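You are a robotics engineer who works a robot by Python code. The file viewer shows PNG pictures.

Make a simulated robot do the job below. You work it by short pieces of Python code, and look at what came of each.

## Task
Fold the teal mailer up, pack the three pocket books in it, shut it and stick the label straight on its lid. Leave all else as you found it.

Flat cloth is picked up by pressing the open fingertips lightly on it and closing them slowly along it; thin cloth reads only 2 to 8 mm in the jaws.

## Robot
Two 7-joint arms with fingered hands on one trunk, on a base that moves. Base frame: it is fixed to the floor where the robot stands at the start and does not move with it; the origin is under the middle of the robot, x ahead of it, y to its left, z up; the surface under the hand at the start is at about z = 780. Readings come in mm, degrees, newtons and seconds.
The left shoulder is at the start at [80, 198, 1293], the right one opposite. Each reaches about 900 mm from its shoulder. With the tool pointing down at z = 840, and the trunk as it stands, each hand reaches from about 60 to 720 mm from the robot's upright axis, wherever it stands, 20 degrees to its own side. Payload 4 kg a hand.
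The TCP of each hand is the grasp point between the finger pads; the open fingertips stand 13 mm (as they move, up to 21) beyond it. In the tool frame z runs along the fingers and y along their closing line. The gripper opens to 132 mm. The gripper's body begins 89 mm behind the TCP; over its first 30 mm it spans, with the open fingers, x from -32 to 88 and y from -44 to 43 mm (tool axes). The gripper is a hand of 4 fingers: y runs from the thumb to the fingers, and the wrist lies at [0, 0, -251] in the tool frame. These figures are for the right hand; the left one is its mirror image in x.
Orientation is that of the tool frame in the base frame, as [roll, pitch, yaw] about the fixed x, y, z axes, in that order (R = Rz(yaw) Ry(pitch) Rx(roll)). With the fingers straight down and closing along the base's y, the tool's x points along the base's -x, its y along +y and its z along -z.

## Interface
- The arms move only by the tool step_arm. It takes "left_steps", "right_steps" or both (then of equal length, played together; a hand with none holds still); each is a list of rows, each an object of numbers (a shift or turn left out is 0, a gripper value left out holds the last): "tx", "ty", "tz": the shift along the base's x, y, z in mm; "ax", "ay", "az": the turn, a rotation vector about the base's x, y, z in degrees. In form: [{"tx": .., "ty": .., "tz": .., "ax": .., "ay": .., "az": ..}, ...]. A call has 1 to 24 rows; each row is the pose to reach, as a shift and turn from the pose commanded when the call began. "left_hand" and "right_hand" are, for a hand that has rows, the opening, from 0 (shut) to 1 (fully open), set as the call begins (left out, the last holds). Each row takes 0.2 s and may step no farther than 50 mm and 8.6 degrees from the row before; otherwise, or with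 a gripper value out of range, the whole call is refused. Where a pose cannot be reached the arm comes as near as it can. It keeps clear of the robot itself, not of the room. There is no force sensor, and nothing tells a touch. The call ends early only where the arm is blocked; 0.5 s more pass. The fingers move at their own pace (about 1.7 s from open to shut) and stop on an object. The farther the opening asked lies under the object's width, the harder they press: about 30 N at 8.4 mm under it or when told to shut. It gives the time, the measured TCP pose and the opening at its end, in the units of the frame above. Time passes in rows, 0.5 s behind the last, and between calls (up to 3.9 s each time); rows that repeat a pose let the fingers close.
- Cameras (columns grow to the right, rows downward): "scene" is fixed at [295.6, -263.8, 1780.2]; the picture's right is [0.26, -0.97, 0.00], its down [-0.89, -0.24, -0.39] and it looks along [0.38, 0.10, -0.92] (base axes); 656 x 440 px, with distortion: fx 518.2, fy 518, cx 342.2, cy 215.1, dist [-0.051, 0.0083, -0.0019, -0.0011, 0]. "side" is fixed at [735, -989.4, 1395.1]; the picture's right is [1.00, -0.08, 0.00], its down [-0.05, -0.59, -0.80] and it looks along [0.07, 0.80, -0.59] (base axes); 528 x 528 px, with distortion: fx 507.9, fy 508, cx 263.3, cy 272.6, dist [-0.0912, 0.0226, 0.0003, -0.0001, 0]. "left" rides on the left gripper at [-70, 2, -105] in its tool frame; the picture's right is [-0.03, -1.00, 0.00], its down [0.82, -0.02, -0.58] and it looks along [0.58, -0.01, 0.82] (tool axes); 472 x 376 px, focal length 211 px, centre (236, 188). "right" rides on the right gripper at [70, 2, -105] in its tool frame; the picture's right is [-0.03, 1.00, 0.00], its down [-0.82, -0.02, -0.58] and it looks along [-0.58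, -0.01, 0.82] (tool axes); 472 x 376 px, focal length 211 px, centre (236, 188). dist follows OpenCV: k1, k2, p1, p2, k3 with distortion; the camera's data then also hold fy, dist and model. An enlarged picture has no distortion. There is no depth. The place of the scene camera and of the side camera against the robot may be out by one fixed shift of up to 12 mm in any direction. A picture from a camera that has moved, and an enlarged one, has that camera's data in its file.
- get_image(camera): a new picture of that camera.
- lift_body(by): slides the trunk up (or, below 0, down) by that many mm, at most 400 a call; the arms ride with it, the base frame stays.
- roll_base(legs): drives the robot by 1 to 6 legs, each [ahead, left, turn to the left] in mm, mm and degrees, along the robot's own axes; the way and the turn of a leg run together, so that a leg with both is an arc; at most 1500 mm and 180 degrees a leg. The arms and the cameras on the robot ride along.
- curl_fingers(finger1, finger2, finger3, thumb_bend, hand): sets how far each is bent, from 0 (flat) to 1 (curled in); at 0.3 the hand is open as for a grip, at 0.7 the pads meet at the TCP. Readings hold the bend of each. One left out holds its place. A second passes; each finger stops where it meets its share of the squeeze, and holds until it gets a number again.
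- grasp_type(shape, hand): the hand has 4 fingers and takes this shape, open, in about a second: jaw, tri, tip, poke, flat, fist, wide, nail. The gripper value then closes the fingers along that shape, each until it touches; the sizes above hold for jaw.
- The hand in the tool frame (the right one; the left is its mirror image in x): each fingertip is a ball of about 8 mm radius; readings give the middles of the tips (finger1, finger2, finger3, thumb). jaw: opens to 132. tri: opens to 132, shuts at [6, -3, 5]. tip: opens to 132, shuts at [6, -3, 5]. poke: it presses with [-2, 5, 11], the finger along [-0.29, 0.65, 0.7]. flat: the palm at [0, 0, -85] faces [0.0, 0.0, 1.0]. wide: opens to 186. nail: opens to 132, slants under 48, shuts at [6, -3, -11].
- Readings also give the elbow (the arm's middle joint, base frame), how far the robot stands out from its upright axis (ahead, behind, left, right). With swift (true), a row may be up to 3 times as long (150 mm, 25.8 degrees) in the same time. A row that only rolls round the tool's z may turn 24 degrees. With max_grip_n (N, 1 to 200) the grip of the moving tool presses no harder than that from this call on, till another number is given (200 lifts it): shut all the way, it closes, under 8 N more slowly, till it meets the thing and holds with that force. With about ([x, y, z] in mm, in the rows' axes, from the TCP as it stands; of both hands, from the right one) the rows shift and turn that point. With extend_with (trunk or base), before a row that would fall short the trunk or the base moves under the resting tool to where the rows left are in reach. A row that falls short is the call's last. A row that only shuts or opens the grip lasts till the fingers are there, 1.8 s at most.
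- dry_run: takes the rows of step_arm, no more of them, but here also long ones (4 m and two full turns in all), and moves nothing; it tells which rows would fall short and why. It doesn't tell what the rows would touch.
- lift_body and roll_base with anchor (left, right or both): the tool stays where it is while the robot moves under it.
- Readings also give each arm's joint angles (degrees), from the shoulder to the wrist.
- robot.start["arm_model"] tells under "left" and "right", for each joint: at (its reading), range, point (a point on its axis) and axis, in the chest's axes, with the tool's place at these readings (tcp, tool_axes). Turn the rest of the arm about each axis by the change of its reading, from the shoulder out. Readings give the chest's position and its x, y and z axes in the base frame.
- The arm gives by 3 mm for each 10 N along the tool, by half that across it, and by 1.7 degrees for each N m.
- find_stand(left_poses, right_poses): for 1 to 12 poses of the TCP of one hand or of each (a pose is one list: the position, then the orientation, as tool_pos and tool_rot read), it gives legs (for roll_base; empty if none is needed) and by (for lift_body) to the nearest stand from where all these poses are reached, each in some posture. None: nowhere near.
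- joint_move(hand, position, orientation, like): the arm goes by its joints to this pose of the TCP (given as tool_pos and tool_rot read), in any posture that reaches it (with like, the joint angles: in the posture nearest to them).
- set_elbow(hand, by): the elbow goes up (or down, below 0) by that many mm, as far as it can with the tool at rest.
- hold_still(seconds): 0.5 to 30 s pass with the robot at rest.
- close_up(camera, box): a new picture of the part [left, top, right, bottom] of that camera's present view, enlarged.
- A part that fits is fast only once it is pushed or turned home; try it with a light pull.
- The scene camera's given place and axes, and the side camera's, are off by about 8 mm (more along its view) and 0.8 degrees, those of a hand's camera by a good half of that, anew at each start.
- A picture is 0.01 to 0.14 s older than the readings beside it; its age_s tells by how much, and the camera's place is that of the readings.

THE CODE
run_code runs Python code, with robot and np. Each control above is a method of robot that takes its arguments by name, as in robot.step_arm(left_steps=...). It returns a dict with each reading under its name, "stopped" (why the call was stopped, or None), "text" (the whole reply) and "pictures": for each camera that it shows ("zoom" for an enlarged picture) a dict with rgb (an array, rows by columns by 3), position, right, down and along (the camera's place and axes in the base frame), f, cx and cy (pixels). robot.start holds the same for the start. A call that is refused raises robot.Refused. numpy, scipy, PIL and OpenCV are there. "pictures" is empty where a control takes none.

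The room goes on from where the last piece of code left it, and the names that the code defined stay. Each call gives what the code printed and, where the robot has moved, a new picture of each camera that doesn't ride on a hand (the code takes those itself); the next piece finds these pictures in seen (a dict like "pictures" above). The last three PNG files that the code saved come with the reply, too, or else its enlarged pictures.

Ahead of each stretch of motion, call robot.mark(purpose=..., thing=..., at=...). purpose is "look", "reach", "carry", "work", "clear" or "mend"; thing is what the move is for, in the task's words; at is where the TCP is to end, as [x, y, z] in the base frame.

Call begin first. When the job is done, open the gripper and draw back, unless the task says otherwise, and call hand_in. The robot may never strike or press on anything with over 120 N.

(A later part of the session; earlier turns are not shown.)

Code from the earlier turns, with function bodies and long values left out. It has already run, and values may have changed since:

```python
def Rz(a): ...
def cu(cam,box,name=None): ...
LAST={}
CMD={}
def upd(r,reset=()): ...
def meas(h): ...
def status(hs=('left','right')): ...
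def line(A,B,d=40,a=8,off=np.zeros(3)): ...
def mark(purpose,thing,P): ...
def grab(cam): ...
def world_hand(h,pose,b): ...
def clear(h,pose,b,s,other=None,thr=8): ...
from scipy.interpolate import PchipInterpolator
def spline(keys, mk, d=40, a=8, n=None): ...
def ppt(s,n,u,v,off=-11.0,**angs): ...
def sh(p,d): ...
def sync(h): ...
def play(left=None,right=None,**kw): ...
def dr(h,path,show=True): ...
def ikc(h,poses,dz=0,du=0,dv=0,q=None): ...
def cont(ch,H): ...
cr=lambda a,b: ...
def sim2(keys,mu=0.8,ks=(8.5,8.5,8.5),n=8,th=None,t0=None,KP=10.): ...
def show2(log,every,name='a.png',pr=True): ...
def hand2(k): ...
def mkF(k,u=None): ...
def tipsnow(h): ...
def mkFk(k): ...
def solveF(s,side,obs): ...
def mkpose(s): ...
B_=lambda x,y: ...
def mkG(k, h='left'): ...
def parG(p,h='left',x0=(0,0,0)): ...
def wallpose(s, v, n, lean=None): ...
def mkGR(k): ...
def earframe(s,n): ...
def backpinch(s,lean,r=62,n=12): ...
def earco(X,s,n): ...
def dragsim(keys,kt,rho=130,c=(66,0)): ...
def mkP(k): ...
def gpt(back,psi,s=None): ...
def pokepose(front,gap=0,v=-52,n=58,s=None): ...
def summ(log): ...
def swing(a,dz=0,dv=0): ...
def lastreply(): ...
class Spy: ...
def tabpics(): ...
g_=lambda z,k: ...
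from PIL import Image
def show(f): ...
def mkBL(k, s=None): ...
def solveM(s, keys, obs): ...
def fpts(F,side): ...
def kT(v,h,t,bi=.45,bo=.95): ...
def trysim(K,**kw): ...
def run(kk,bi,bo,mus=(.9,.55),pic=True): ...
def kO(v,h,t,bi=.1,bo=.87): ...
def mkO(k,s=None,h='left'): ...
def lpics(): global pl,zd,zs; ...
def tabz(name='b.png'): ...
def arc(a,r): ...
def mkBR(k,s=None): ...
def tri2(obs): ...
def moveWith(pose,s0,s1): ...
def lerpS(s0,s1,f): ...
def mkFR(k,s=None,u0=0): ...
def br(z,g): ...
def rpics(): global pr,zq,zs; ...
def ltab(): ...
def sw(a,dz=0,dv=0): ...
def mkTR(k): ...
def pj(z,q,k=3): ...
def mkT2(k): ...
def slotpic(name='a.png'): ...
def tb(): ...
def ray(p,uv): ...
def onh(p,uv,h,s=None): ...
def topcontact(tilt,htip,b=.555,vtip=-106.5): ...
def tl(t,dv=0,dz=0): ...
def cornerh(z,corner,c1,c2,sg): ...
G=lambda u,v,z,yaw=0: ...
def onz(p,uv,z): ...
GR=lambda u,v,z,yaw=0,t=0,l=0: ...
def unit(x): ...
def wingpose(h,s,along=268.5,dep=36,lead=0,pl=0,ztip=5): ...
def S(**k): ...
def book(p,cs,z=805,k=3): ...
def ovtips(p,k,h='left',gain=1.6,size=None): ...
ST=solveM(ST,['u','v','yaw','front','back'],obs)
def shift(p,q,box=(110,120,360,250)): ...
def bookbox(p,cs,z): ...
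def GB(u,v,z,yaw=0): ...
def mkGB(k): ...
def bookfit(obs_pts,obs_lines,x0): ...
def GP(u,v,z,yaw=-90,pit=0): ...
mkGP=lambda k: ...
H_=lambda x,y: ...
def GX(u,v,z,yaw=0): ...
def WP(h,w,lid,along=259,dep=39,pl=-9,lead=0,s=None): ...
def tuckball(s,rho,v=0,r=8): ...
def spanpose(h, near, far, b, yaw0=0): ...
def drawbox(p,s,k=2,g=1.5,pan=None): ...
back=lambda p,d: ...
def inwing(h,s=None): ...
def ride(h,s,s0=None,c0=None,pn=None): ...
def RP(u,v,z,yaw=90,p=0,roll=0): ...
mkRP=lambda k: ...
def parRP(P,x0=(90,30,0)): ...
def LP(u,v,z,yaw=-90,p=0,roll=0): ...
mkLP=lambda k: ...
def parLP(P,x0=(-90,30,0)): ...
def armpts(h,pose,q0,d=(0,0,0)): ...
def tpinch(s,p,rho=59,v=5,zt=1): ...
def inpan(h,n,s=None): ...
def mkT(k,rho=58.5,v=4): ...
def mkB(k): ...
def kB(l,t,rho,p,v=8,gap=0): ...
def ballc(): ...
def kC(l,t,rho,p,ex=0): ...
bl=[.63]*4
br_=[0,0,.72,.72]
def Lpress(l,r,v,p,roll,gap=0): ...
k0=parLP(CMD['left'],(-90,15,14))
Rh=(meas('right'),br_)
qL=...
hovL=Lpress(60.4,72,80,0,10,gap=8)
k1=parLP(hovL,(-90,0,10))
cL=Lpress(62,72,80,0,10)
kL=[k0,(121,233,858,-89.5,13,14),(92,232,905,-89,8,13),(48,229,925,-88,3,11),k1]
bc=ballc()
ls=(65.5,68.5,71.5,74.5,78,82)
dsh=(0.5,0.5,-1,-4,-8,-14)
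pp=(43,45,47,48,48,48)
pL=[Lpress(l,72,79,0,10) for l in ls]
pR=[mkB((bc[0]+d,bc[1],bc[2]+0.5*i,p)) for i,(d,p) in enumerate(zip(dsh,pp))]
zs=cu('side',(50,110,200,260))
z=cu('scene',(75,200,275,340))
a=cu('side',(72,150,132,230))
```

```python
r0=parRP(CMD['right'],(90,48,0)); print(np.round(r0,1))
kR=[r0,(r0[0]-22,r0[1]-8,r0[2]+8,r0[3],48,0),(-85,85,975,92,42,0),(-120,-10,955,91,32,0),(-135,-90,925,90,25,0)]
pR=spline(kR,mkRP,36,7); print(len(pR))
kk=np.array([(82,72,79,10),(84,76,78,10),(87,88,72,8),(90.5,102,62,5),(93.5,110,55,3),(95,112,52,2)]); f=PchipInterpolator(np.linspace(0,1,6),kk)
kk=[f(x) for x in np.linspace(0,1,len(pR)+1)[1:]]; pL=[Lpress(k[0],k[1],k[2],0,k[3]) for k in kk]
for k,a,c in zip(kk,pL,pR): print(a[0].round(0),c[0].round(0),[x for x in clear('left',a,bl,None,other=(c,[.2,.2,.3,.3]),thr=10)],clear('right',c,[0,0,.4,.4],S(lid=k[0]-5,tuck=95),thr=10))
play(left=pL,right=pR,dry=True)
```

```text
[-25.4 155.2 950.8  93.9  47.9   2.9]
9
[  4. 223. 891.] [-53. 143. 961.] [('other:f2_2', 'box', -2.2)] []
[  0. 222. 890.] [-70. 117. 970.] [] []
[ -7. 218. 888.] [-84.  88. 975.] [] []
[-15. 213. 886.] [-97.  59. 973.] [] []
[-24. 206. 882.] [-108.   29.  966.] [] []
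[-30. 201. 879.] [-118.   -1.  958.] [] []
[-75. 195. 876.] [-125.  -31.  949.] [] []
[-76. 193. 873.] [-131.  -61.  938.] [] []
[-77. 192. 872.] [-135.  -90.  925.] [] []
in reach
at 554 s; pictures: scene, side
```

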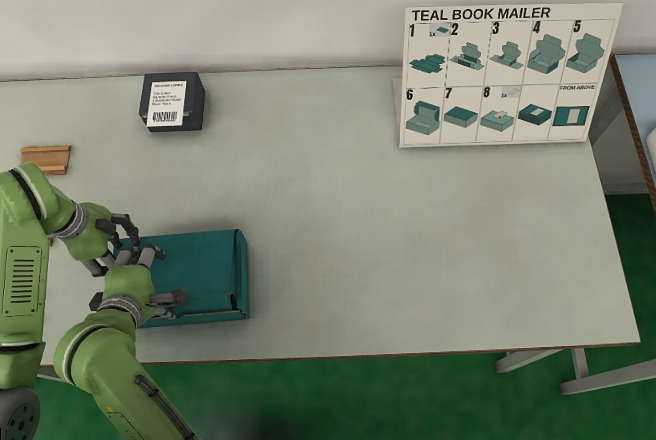

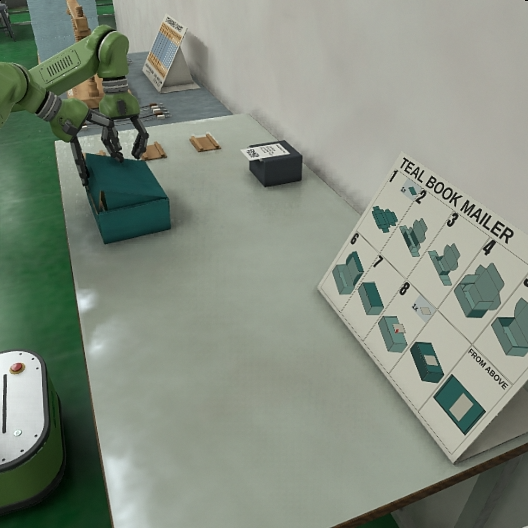

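```python
def Lpress(l,r,v,p,roll,gap=0):
    s=S(lid=l); R=LP(0,0,0,-90+ST['yaw'],p,roll)[1]; T=np.array([[-18,20,5],[18,20,5],[18,-20,5],[-18,-20,5.]])@R.T
    c=ppt(s,'lid',152.5+r,v,-3); n=unit(ppt(s,'lid',152.5+r,v,-4)-c); i=0; o=T[i]-T.mean(0); w=Rz(ST['yaw'])@[0,1,0]
    return (c+n*(10+gap)-T[i]+w*(o@w),R)
kk=np.array([(82,72,79,10),(84,77,78,10),(87,90,72,7),(90,104,62,4),(92.5,114,54,1),(94,116,52,0)]); f=PchipInterpolator(np.linspace(0,1,6),kk)
kk=[f(x) for x in np.linspace(0,1,len(pR)+1)[1:]]; pL=[Lpress(k[0],k[1],k[2],0,k[3]) for k in kk]
print([a[0].round(0).tolist() for a in pL])
mark('work','lid of the mailer',pL[-1][0])
play(left=pL,right=pR,right_hand=0.22)
ST.update(lid=92.9,tuck=90); status(); print(inpan('left','lid'))
zs=cu('side',(65,125,195,255)); drawbox(zs,ST,pan=['lid','outR','front']).save('c.png')
z=cu('scene',(85,210,275,340)); br(z,1.6).resize((1312,888),Image.BICUBIC).save('b.png')
pl_=grab('left'); br(pl_,1.3).resize((944,752),Image.BICUBIC).save('a.png')
```

```text
[[3.0, 223.0, 891.0], [-1.0, 222.0, 890.0], [-9.0, 218.0, 888.0], [-17.0, 213.0, 886.0], [-26.0, 206.0, 883.0], [-33.0, 201.0, 880.0], [-38.0, 196.0, 877.0], [-40.0, 194.0, 875.0], [-41.0, 193.0, 873.0]]
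left P [-42.2 194.4 875.4] err [-1.2  1.4  2.2] roterr [-0.2  0.1 -0.1] gap 24.4 bend [0.62, 0.63, 0.63, 0.62] 
  q [-17.7, 6.0, 55.2, 52.0, 119.1, 149.0, -40.6] 
  tips [[-64.7, 212.2, 870.5], [-61.5, 175.5, 870.5], [-21.3, 177.6, 870.3], [-23.5, 213.8, 870.1]]
right P [-136.7  -92.3  926.3] err [-1.7 -2.3  1.3] roterr [-0.1  0.1  0.2] gap 23.7 bend [0.66, 0.66, 0.71, 0.64] 
  q [8.3, -42.7, 68.9, 101.0, 137.7, 128.4, -53.2] 
  tips [[-150.3, -109.6, 917.1], [-151.7, -74.3, 917.2], [-128.0, -73.7, 928.6], [-123.7, -110.4, 928.1]]
t 557.2 chest [-576.6  142.7 1256.6]
[[271.6, 72.1, -11.6], [270.0, 35.3, -11.6], [229.7, 35.6, -11.4], [230.3, 71.8, -11.2]]
at 557 s; pictures: scene, side, c.png, b.png, a.png
```

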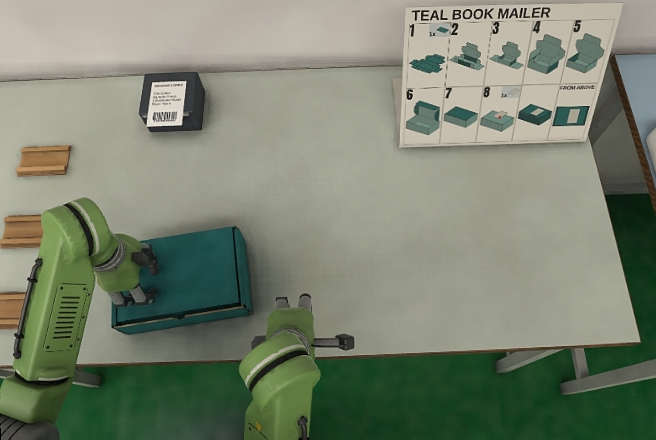

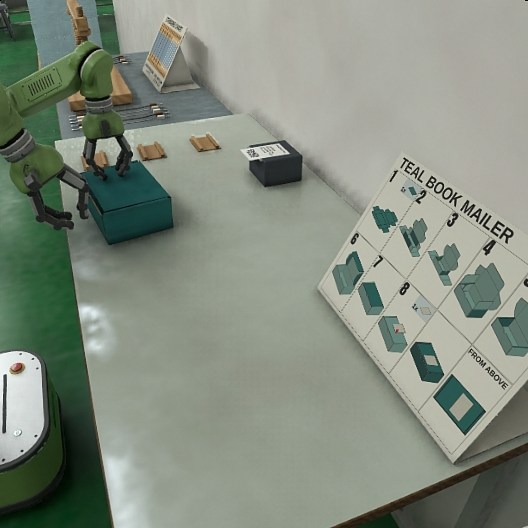

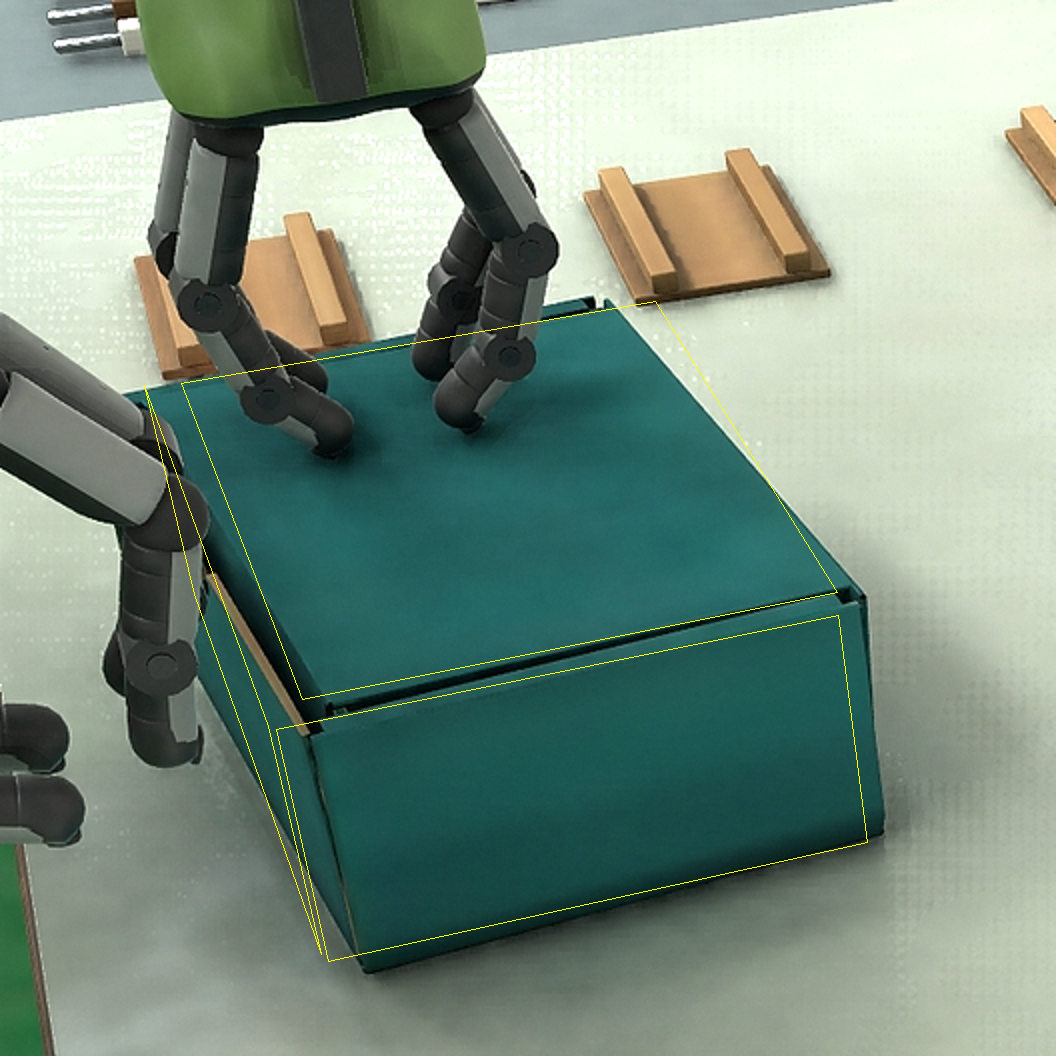

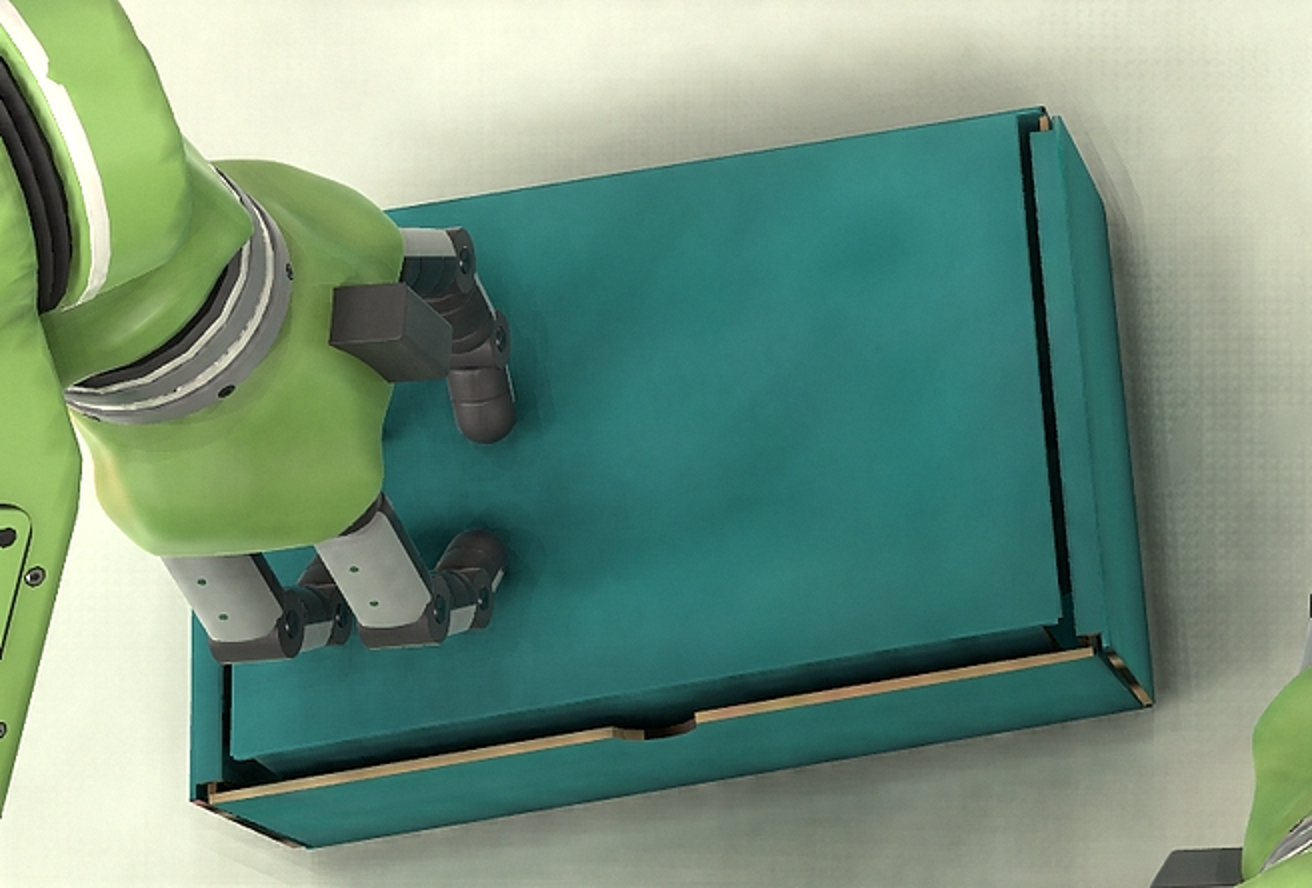

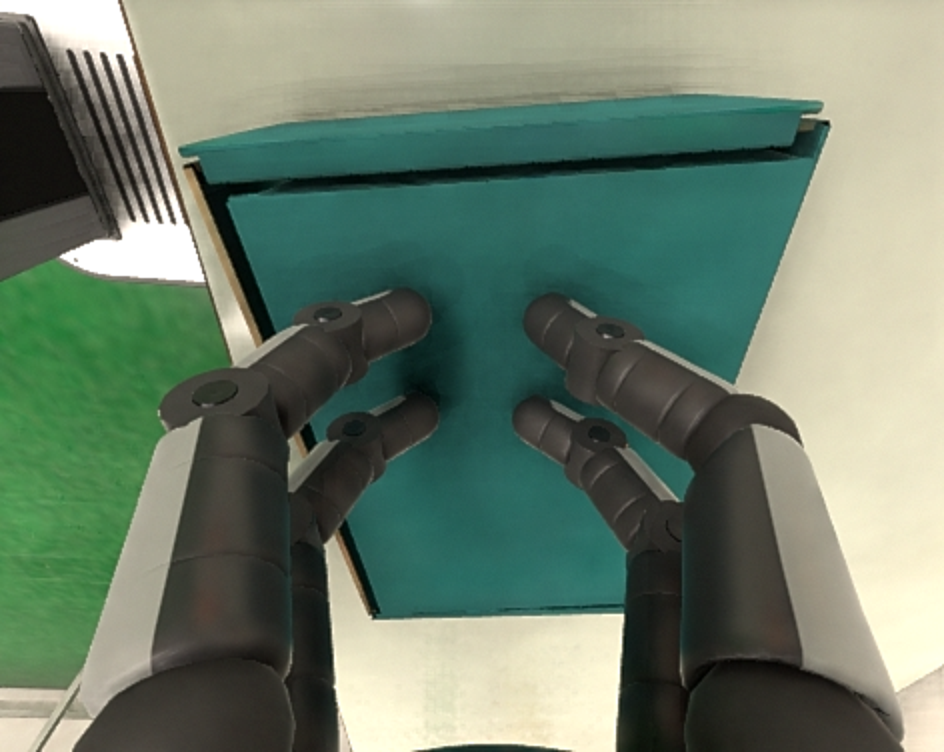

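```python
ob=[(zs,B_(368,972),'base',-78,-123.5,-1.5),(zs,B_(885,833),'base',78,-123.5,-1.5),(zs,B_(327,704),'lid',303.5,-110.7,-1.5),(zs,B_(305,735),'front',-152,-118.6,0),(zs,B_(862,594),'back',152.5,-119,-1.5),
(z,B_(1062,621),'lid',303.5,-110.7,-1.5),(z,B_(231,756),'lid',303.5,110.7,-1.5),(z,B_(1106,207),'base',78,-123.5,-1.5),(z,B_(1153,703),'base',-78,-123.5,-1.5),(z,B_(1045,107),'back',152.5,-119,-1.5),(z,B_(1093,652),'front',-152,-118.6,0),(z,B_(209,799),'front',-152,118.6,0)]
s1=solveM(S(yaw=8),['u','v','yaw','back','front','lid'],ob)
a=cu('side',(92,195,122,225)); br(a,2.2).resize((1056,1056),Image.BICUBIC).save('a.png')
b=cu('scene',(225,288,261,318)); br(b,2.0).resize((1312,888),Image.BICUBIC).save('b.png')
drawbox(z,s1,pan=['lid','strL','strR','front','outR']).save('c.png')
```

```text
{'u': -25.9, 'v': 139.8, 'yaw': 7.5, 'back': 88.6, 'front': 88.6, 'lid': 90.6} res [ 0.6  2.6  2.3  1.8  0.5  0.5  0.8  1.7  2.3  3.1 -2.2  0.5 -1.5  1.6  0.5  0.6  1.7  0.6 -1.   0.1 -0.3  0.1 -2.5  0.3]
at 557 s; pictures: a.png, b.png, c.png
```

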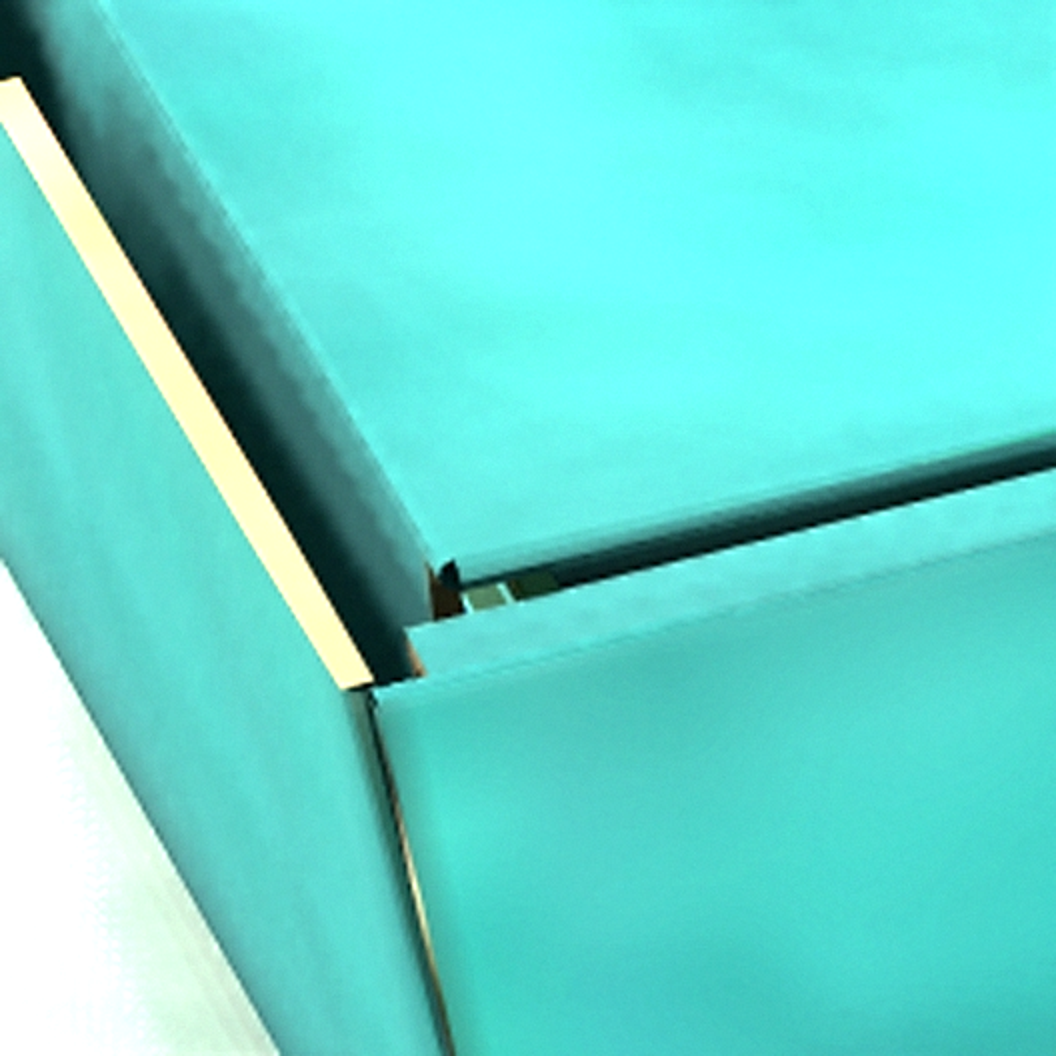

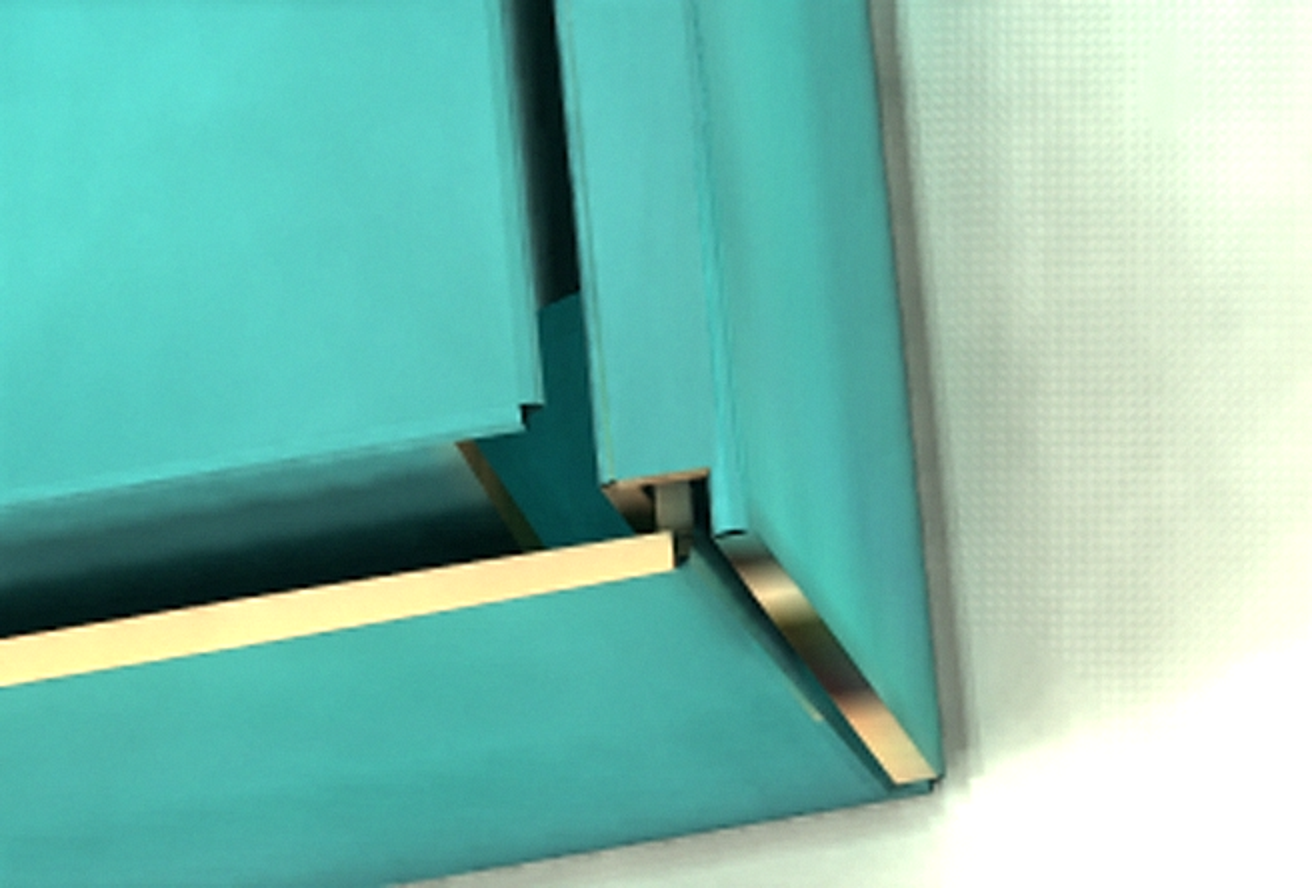

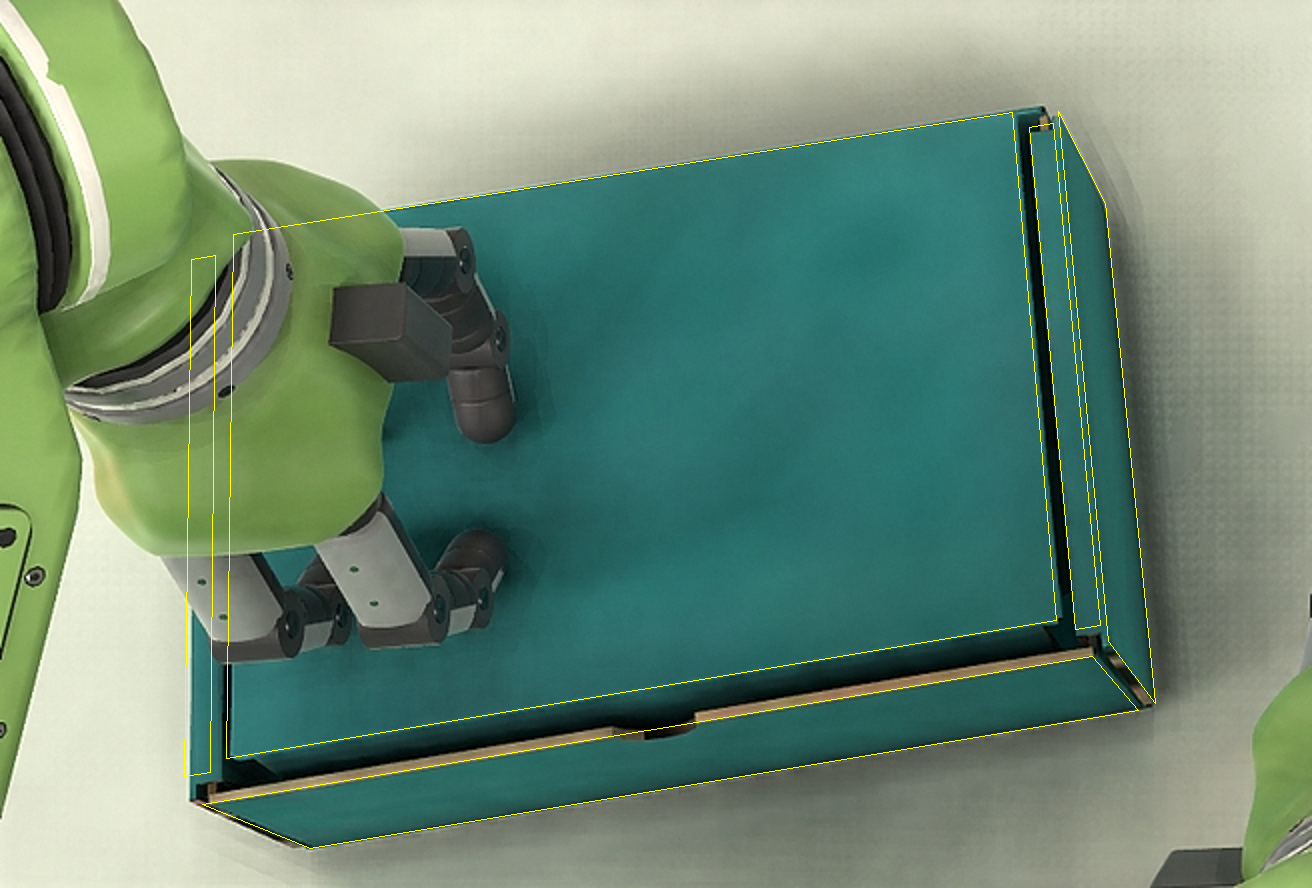

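```python
ST.update(u=-25.9,v=139.8,yaw=7.5,back=88.6,front=88.6,lid=91.4,tuck=86)
P=CMD['left']; mark('work','lid of the mailer',P[0]+[0,0,-6])
play(left=[sh(P,(0,0,-3)),sh(P,(0,0,-6))])
status(('left',))
upd(robot.hold_still(seconds=11)); status()
zs=cu('side',(65,125,195,255)); drawbox(zs,ST,pan=['lid','outR','front']).save('c.png')
a=cu('side',(92,195,122,225)); br(a,1.3).resize((1056,1056),Image.BICUBIC).save('a.png')
z=cu('scene',(85,210,275,340)); br(z,1.6).resize((1312,888),Image.BICUBIC).save('b.png')
```

```text
left P [-42.4 193.3 869.5] err [-1.4  0.2  2.3] roterr [ 0.  -0.1 -0.1] gap 24.3 bend [0.62, 0.63, 0.63, 0.63] 
  q [-17.8, 6.2, 53.9, 52.7, 120.0, 147.8, -39.5] 
  tips [[-64.5, 210.3, 863.6], [-61.7, 174.4, 864.5], [-22.5, 176.8, 864.3], [-24.1, 212.3, 864.3]]
t 558.1 chest [-577.2  142.6 1256.6]
STOPPED stopped (right hand): the arm was blocked (arm near the robot's body); the commanded pose is now the measured one
left P [-43.1 191.9 870.2] err [-2.1 -1.2  3. ] roterr [-0.1 -0.  -0.1] gap 24.3 bend [0.62, 0.63, 0.62, 0.62] 
  q [-17.8, 6.0, 54.2, 52.7, 119.9, 148.1, -39.7] 
  tips [[-64.1, 208.7, 864.7], [-62.4, 172.9, 865.2], [-21.1, 175.5, 865.4], [-22.8, 211.8, 864.0]]
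right P [-136.5  -92.3  926.6] err [-1.5 -2.3  1.6] roterr [-0.2  0.1  0.2] gap 29.8 bend [0.62, 0.62, 0.62, 0.61] 
  q [8.2, -42.7, 68.9, 101.0, 137.5, 128.4, -53.1] 
  tips [[-154.2, -110.9, 912.6], [-153.5, -74.4, 912.8], [-115.3, -73.9, 931.4], [-114.0, -110.3, 931.5]]
t 560.3 chest [-577.   142.6 1256.5]
at 560 s; pictures: scene, side, c.png, a.png, b.png
```

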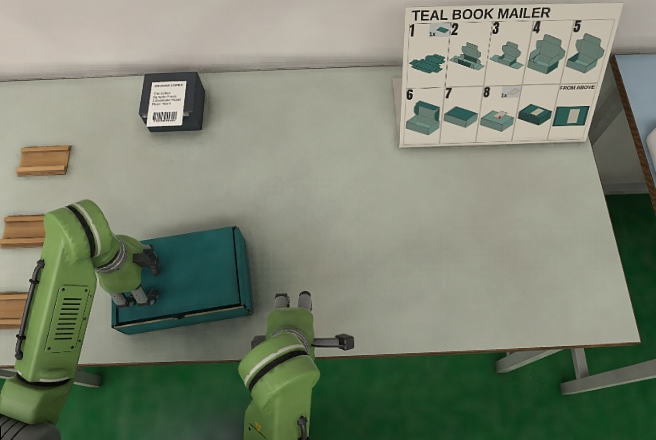

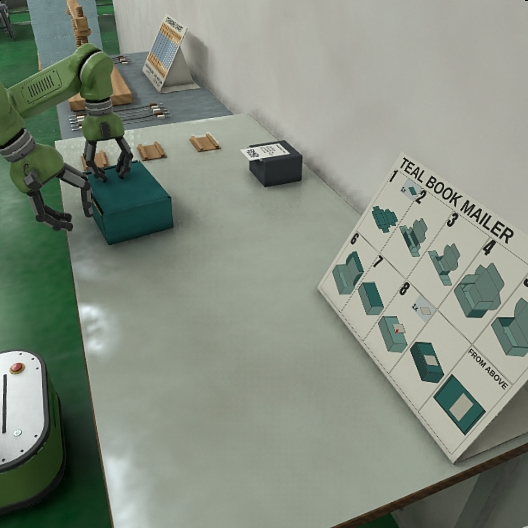

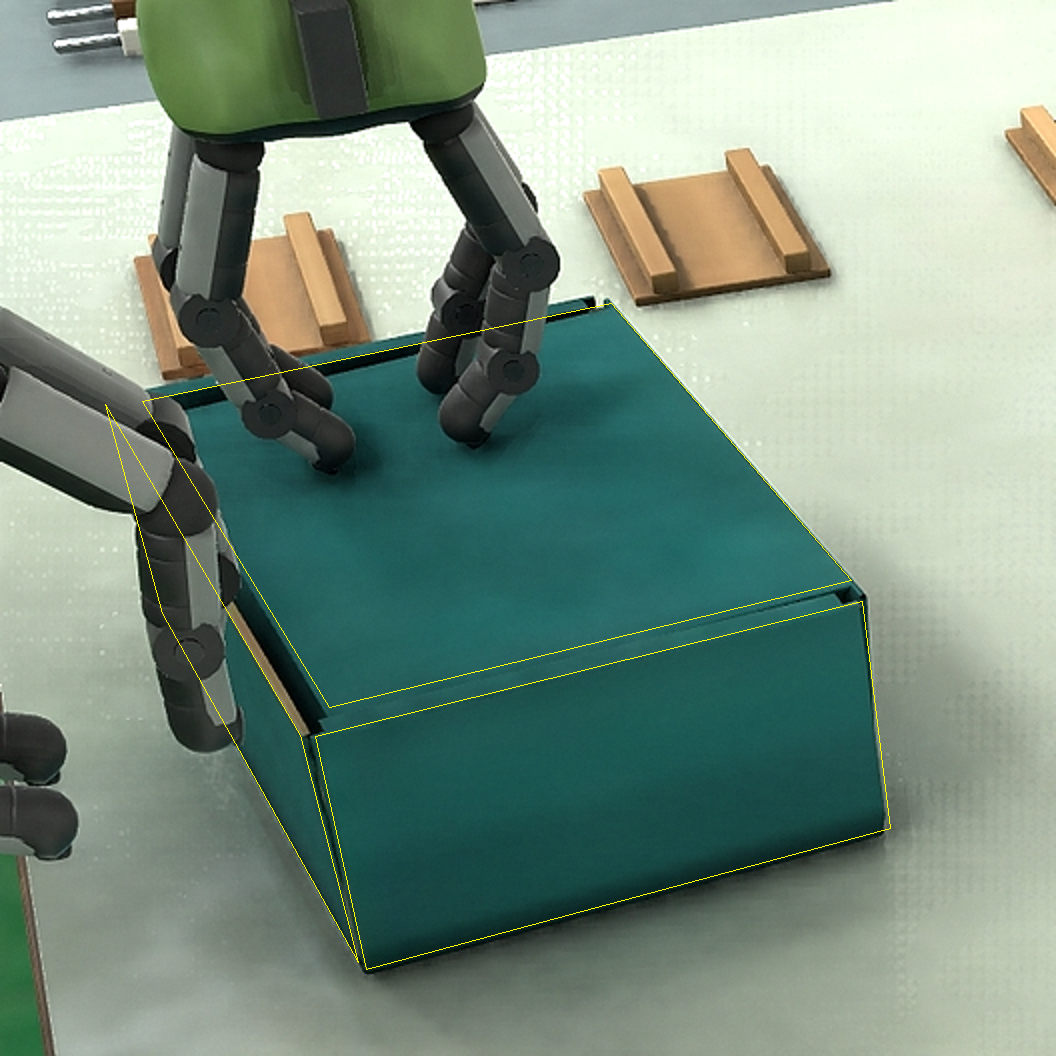

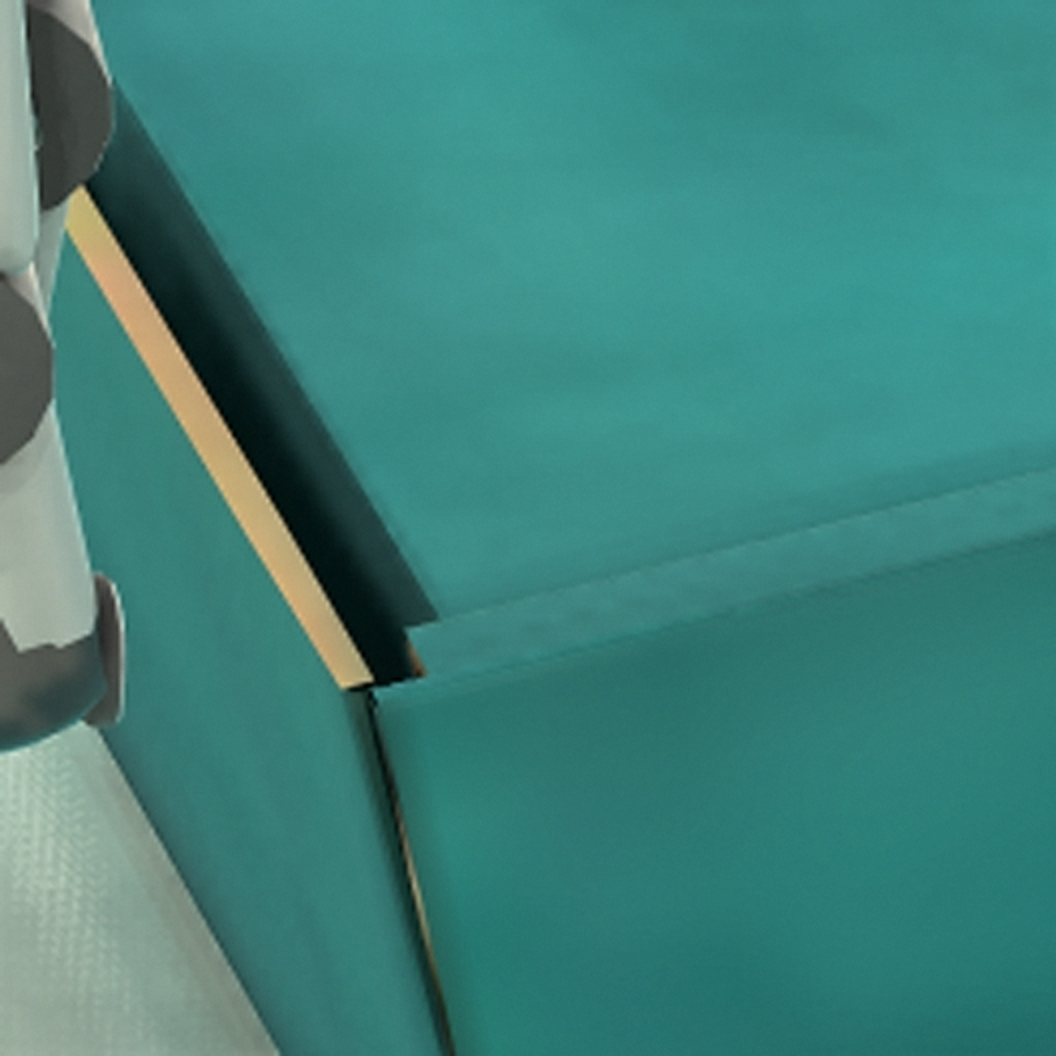

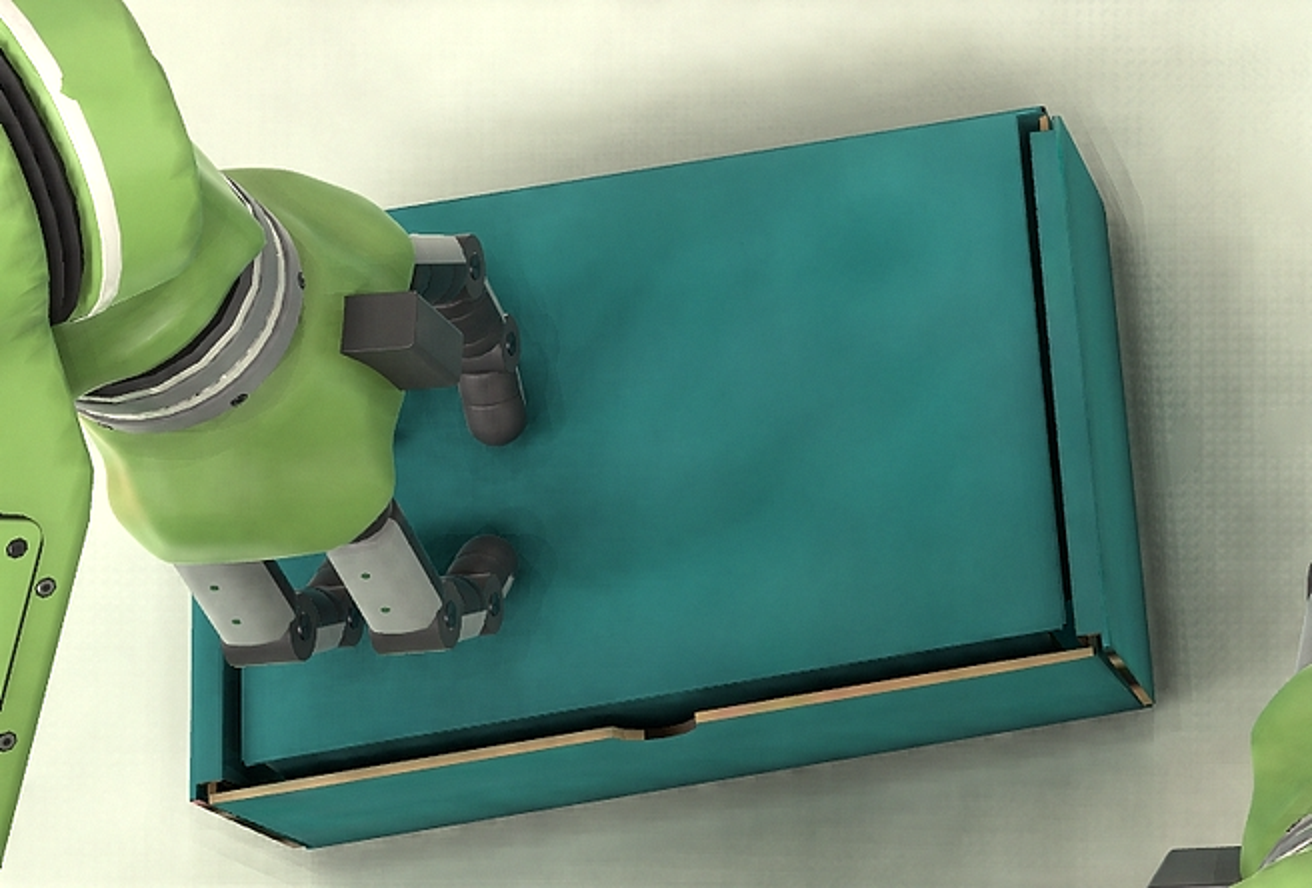

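```python
cl=sync('left'); print('left cmd',cl[0].round(1),CMD['left'][0].round(1)); CMD['right']=sync('right')
if np.linalg.norm(cl[0]-CMD['left'][0])>1.5: CMD['left']=cl
w=RP(-85,-100,925,90,16); pR=line(CMD['right'],w,25,5); ikc('right',pR)
mark('mend','right arm clear of the body',w[0])
play(right=pR)
upd(robot.hold_still(seconds=7)); status()
a=cu('scene',(130,62,220,142)); br(a,1.0).resize((1312,888),Image.BICUBIC).save('a.png')
b=cu('side',(232,125,312,195)); br(b,1.0).resize((1056,1056),Image.BICUBIC).save('b.png')
c=cu('scene',(400,82,600,146)); br(c,1.0).resize((1312,888),Image.BICUBIC).save('c.png'); zl=a; zl2=b
```

```text
left cmd [-41.9 193.4 869.7] [-41.  193.1 867.2]
  [-119.  -94.  925.] [  7. -35.  70.  93. 132. 135. -57.] 0.0 0.0 elbow [-472.  -59. 1001.]
  [-102.  -97.  925.] [  7. -32.  74.  84. 130. 137. -58.] 0.0 0.0 elbow [-449.  -62. 1013.]
  [ -85. -100.  925.] [  7. -27.  76.  75. 129. 139. -60.] 0.0 0.0 elbow [-425.  -65. 1025.]
left P [-39.8 193.9 870.6] err [2.1 0.5 0.9] roterr [-0.1  0.3  0.5] gap 24.3 bend [0.62, 0.63, 0.63, 0.62] 
  q [-17.8, 6.0, 54.1, 52.7, 119.9, 148.1, -39.7] 
  tips [[-60.7, 210.7, 865.1], [-59.1, 174.9, 865.6], [-19.7, 176.6, 866.5], [-21.3, 212.0, 866.2]]
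right P [-84.8 -98.9 921.6] err [ 0.2  1.1 -3.4] roterr [ 0.3 -0.8  0.3] gap 29.8 bend [0.61, 0.62, 0.62, 0.61] 
  q [7.8, -27.6, 75.2, 76.9, 130.3, 138.0, -59.6] 
  tips [[-104.3, -117.4, 910.0], [-103.7, -80.9, 910.5], [-63.2, -80.5, 923.5], [-61.8, -116.9, 923.1]]
t 569.0 chest [-574.4  143.  1255.2]
at 569 s; pictures: scene, side, a.png, b.png, c.png
```

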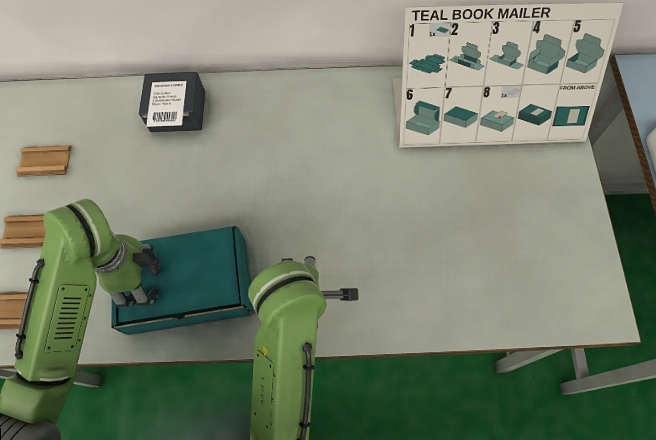

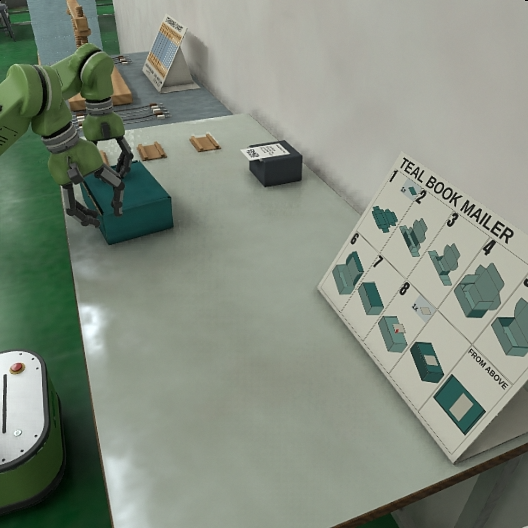

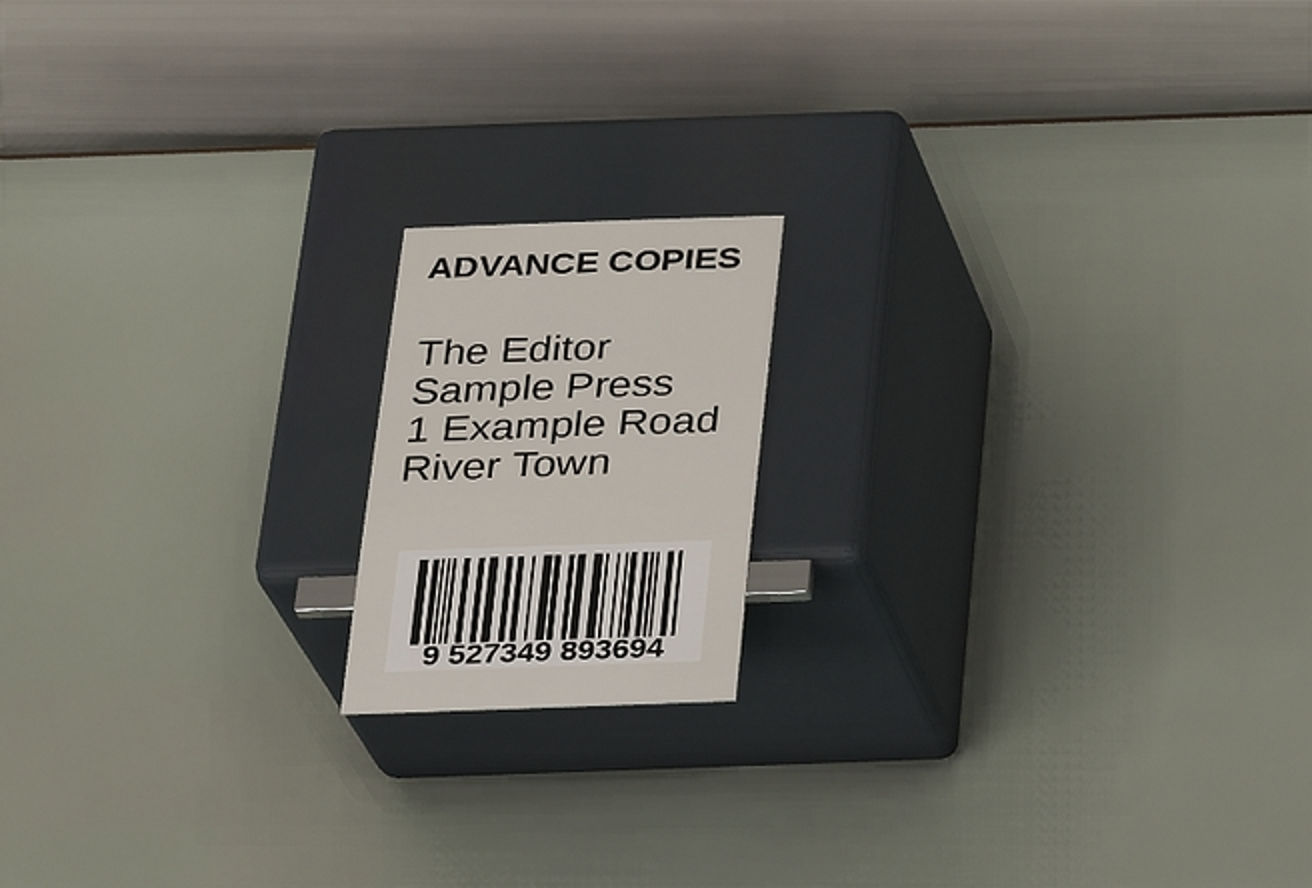

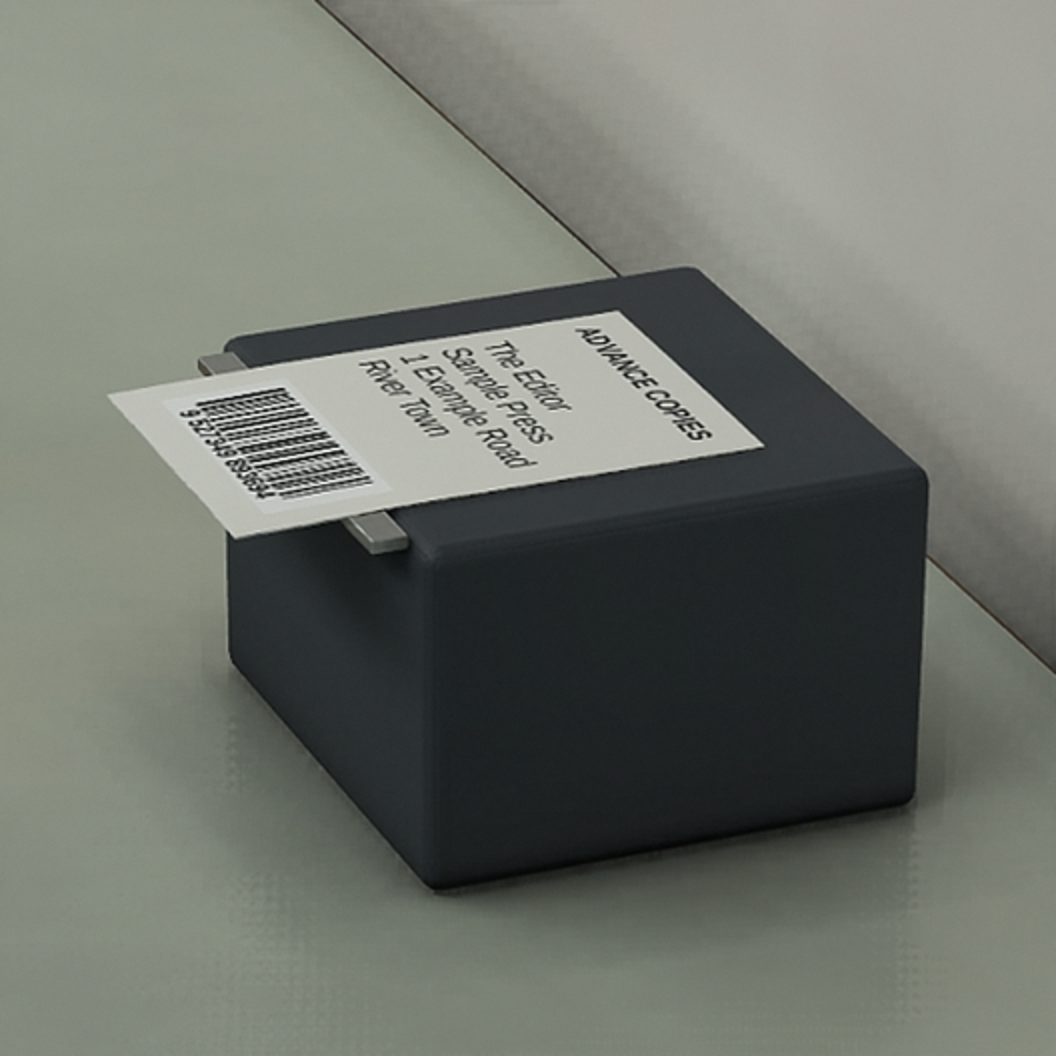

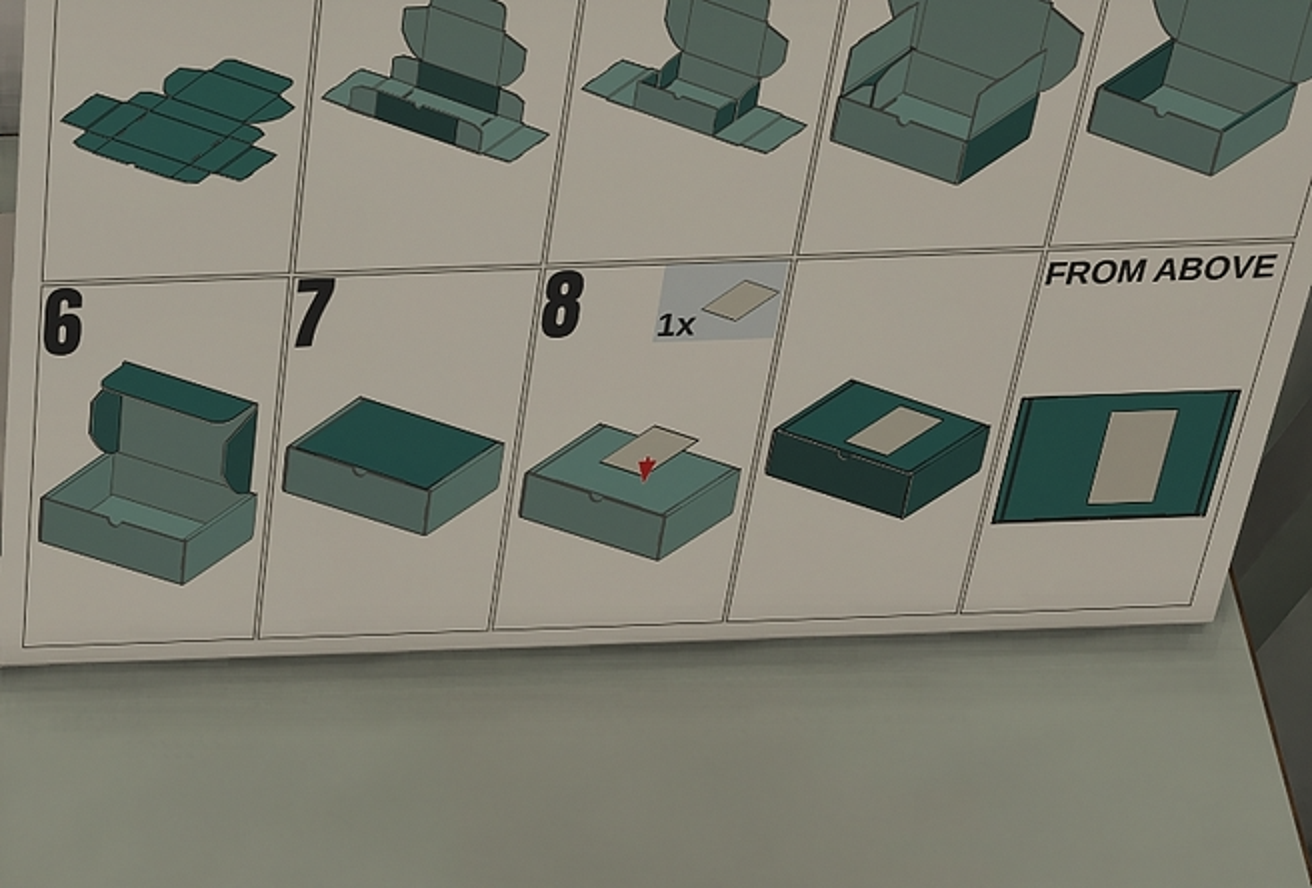

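```python
c=cu('scene',(545,98,597,133)); br(c,1.3).resize((1312,888),Image.BICUBIC).save('a.png')
c2=cu('side',(425,380,495,440)); br(c2,1.3).resize((1056,1056),Image.BICUBIC).save('b.png')
pts={'nl':((341,714),(106,393)),'nr':((737,701),(230,538)),'fr':((785,215),(764,447)),'fl':((404,228),(619,310)),'barL':((294,615),(198,360)),'barR':((812,597),(372,548))}
LB={}
for k,(a_,b_) in pts.items():
    X=tri2([(zl,B_(*a_)),(zl2,B_(*b_))]); LB[k]=X; print(k,X)
```

```text
nl (array([307.13, 235.25, 856.1 ]), array([ 0. , -0.6, -0.5,  0.4]))
nr (array([306.5 , 158.67, 856.02]), array([-0. ,  0.5,  0.4, -0.3]))
fr (array([422.1 , 159.04, 856.5 ]), array([-0. ,  0.2,  0.2, -0.1]))
fl (array([422.45, 235.78, 856.49]), array([ 0. , -0.5, -0.4,  0.3]))
barL (array([331.74, 247.83, 854.52]), array([ 0. , -1. , -0.9,  0.7]))
barR (array([331.6 , 146.68, 854.42]), array([ 0. , -0.6, -0.4,  0.3]))
at 569 s; pictures: a.png, b.png
```

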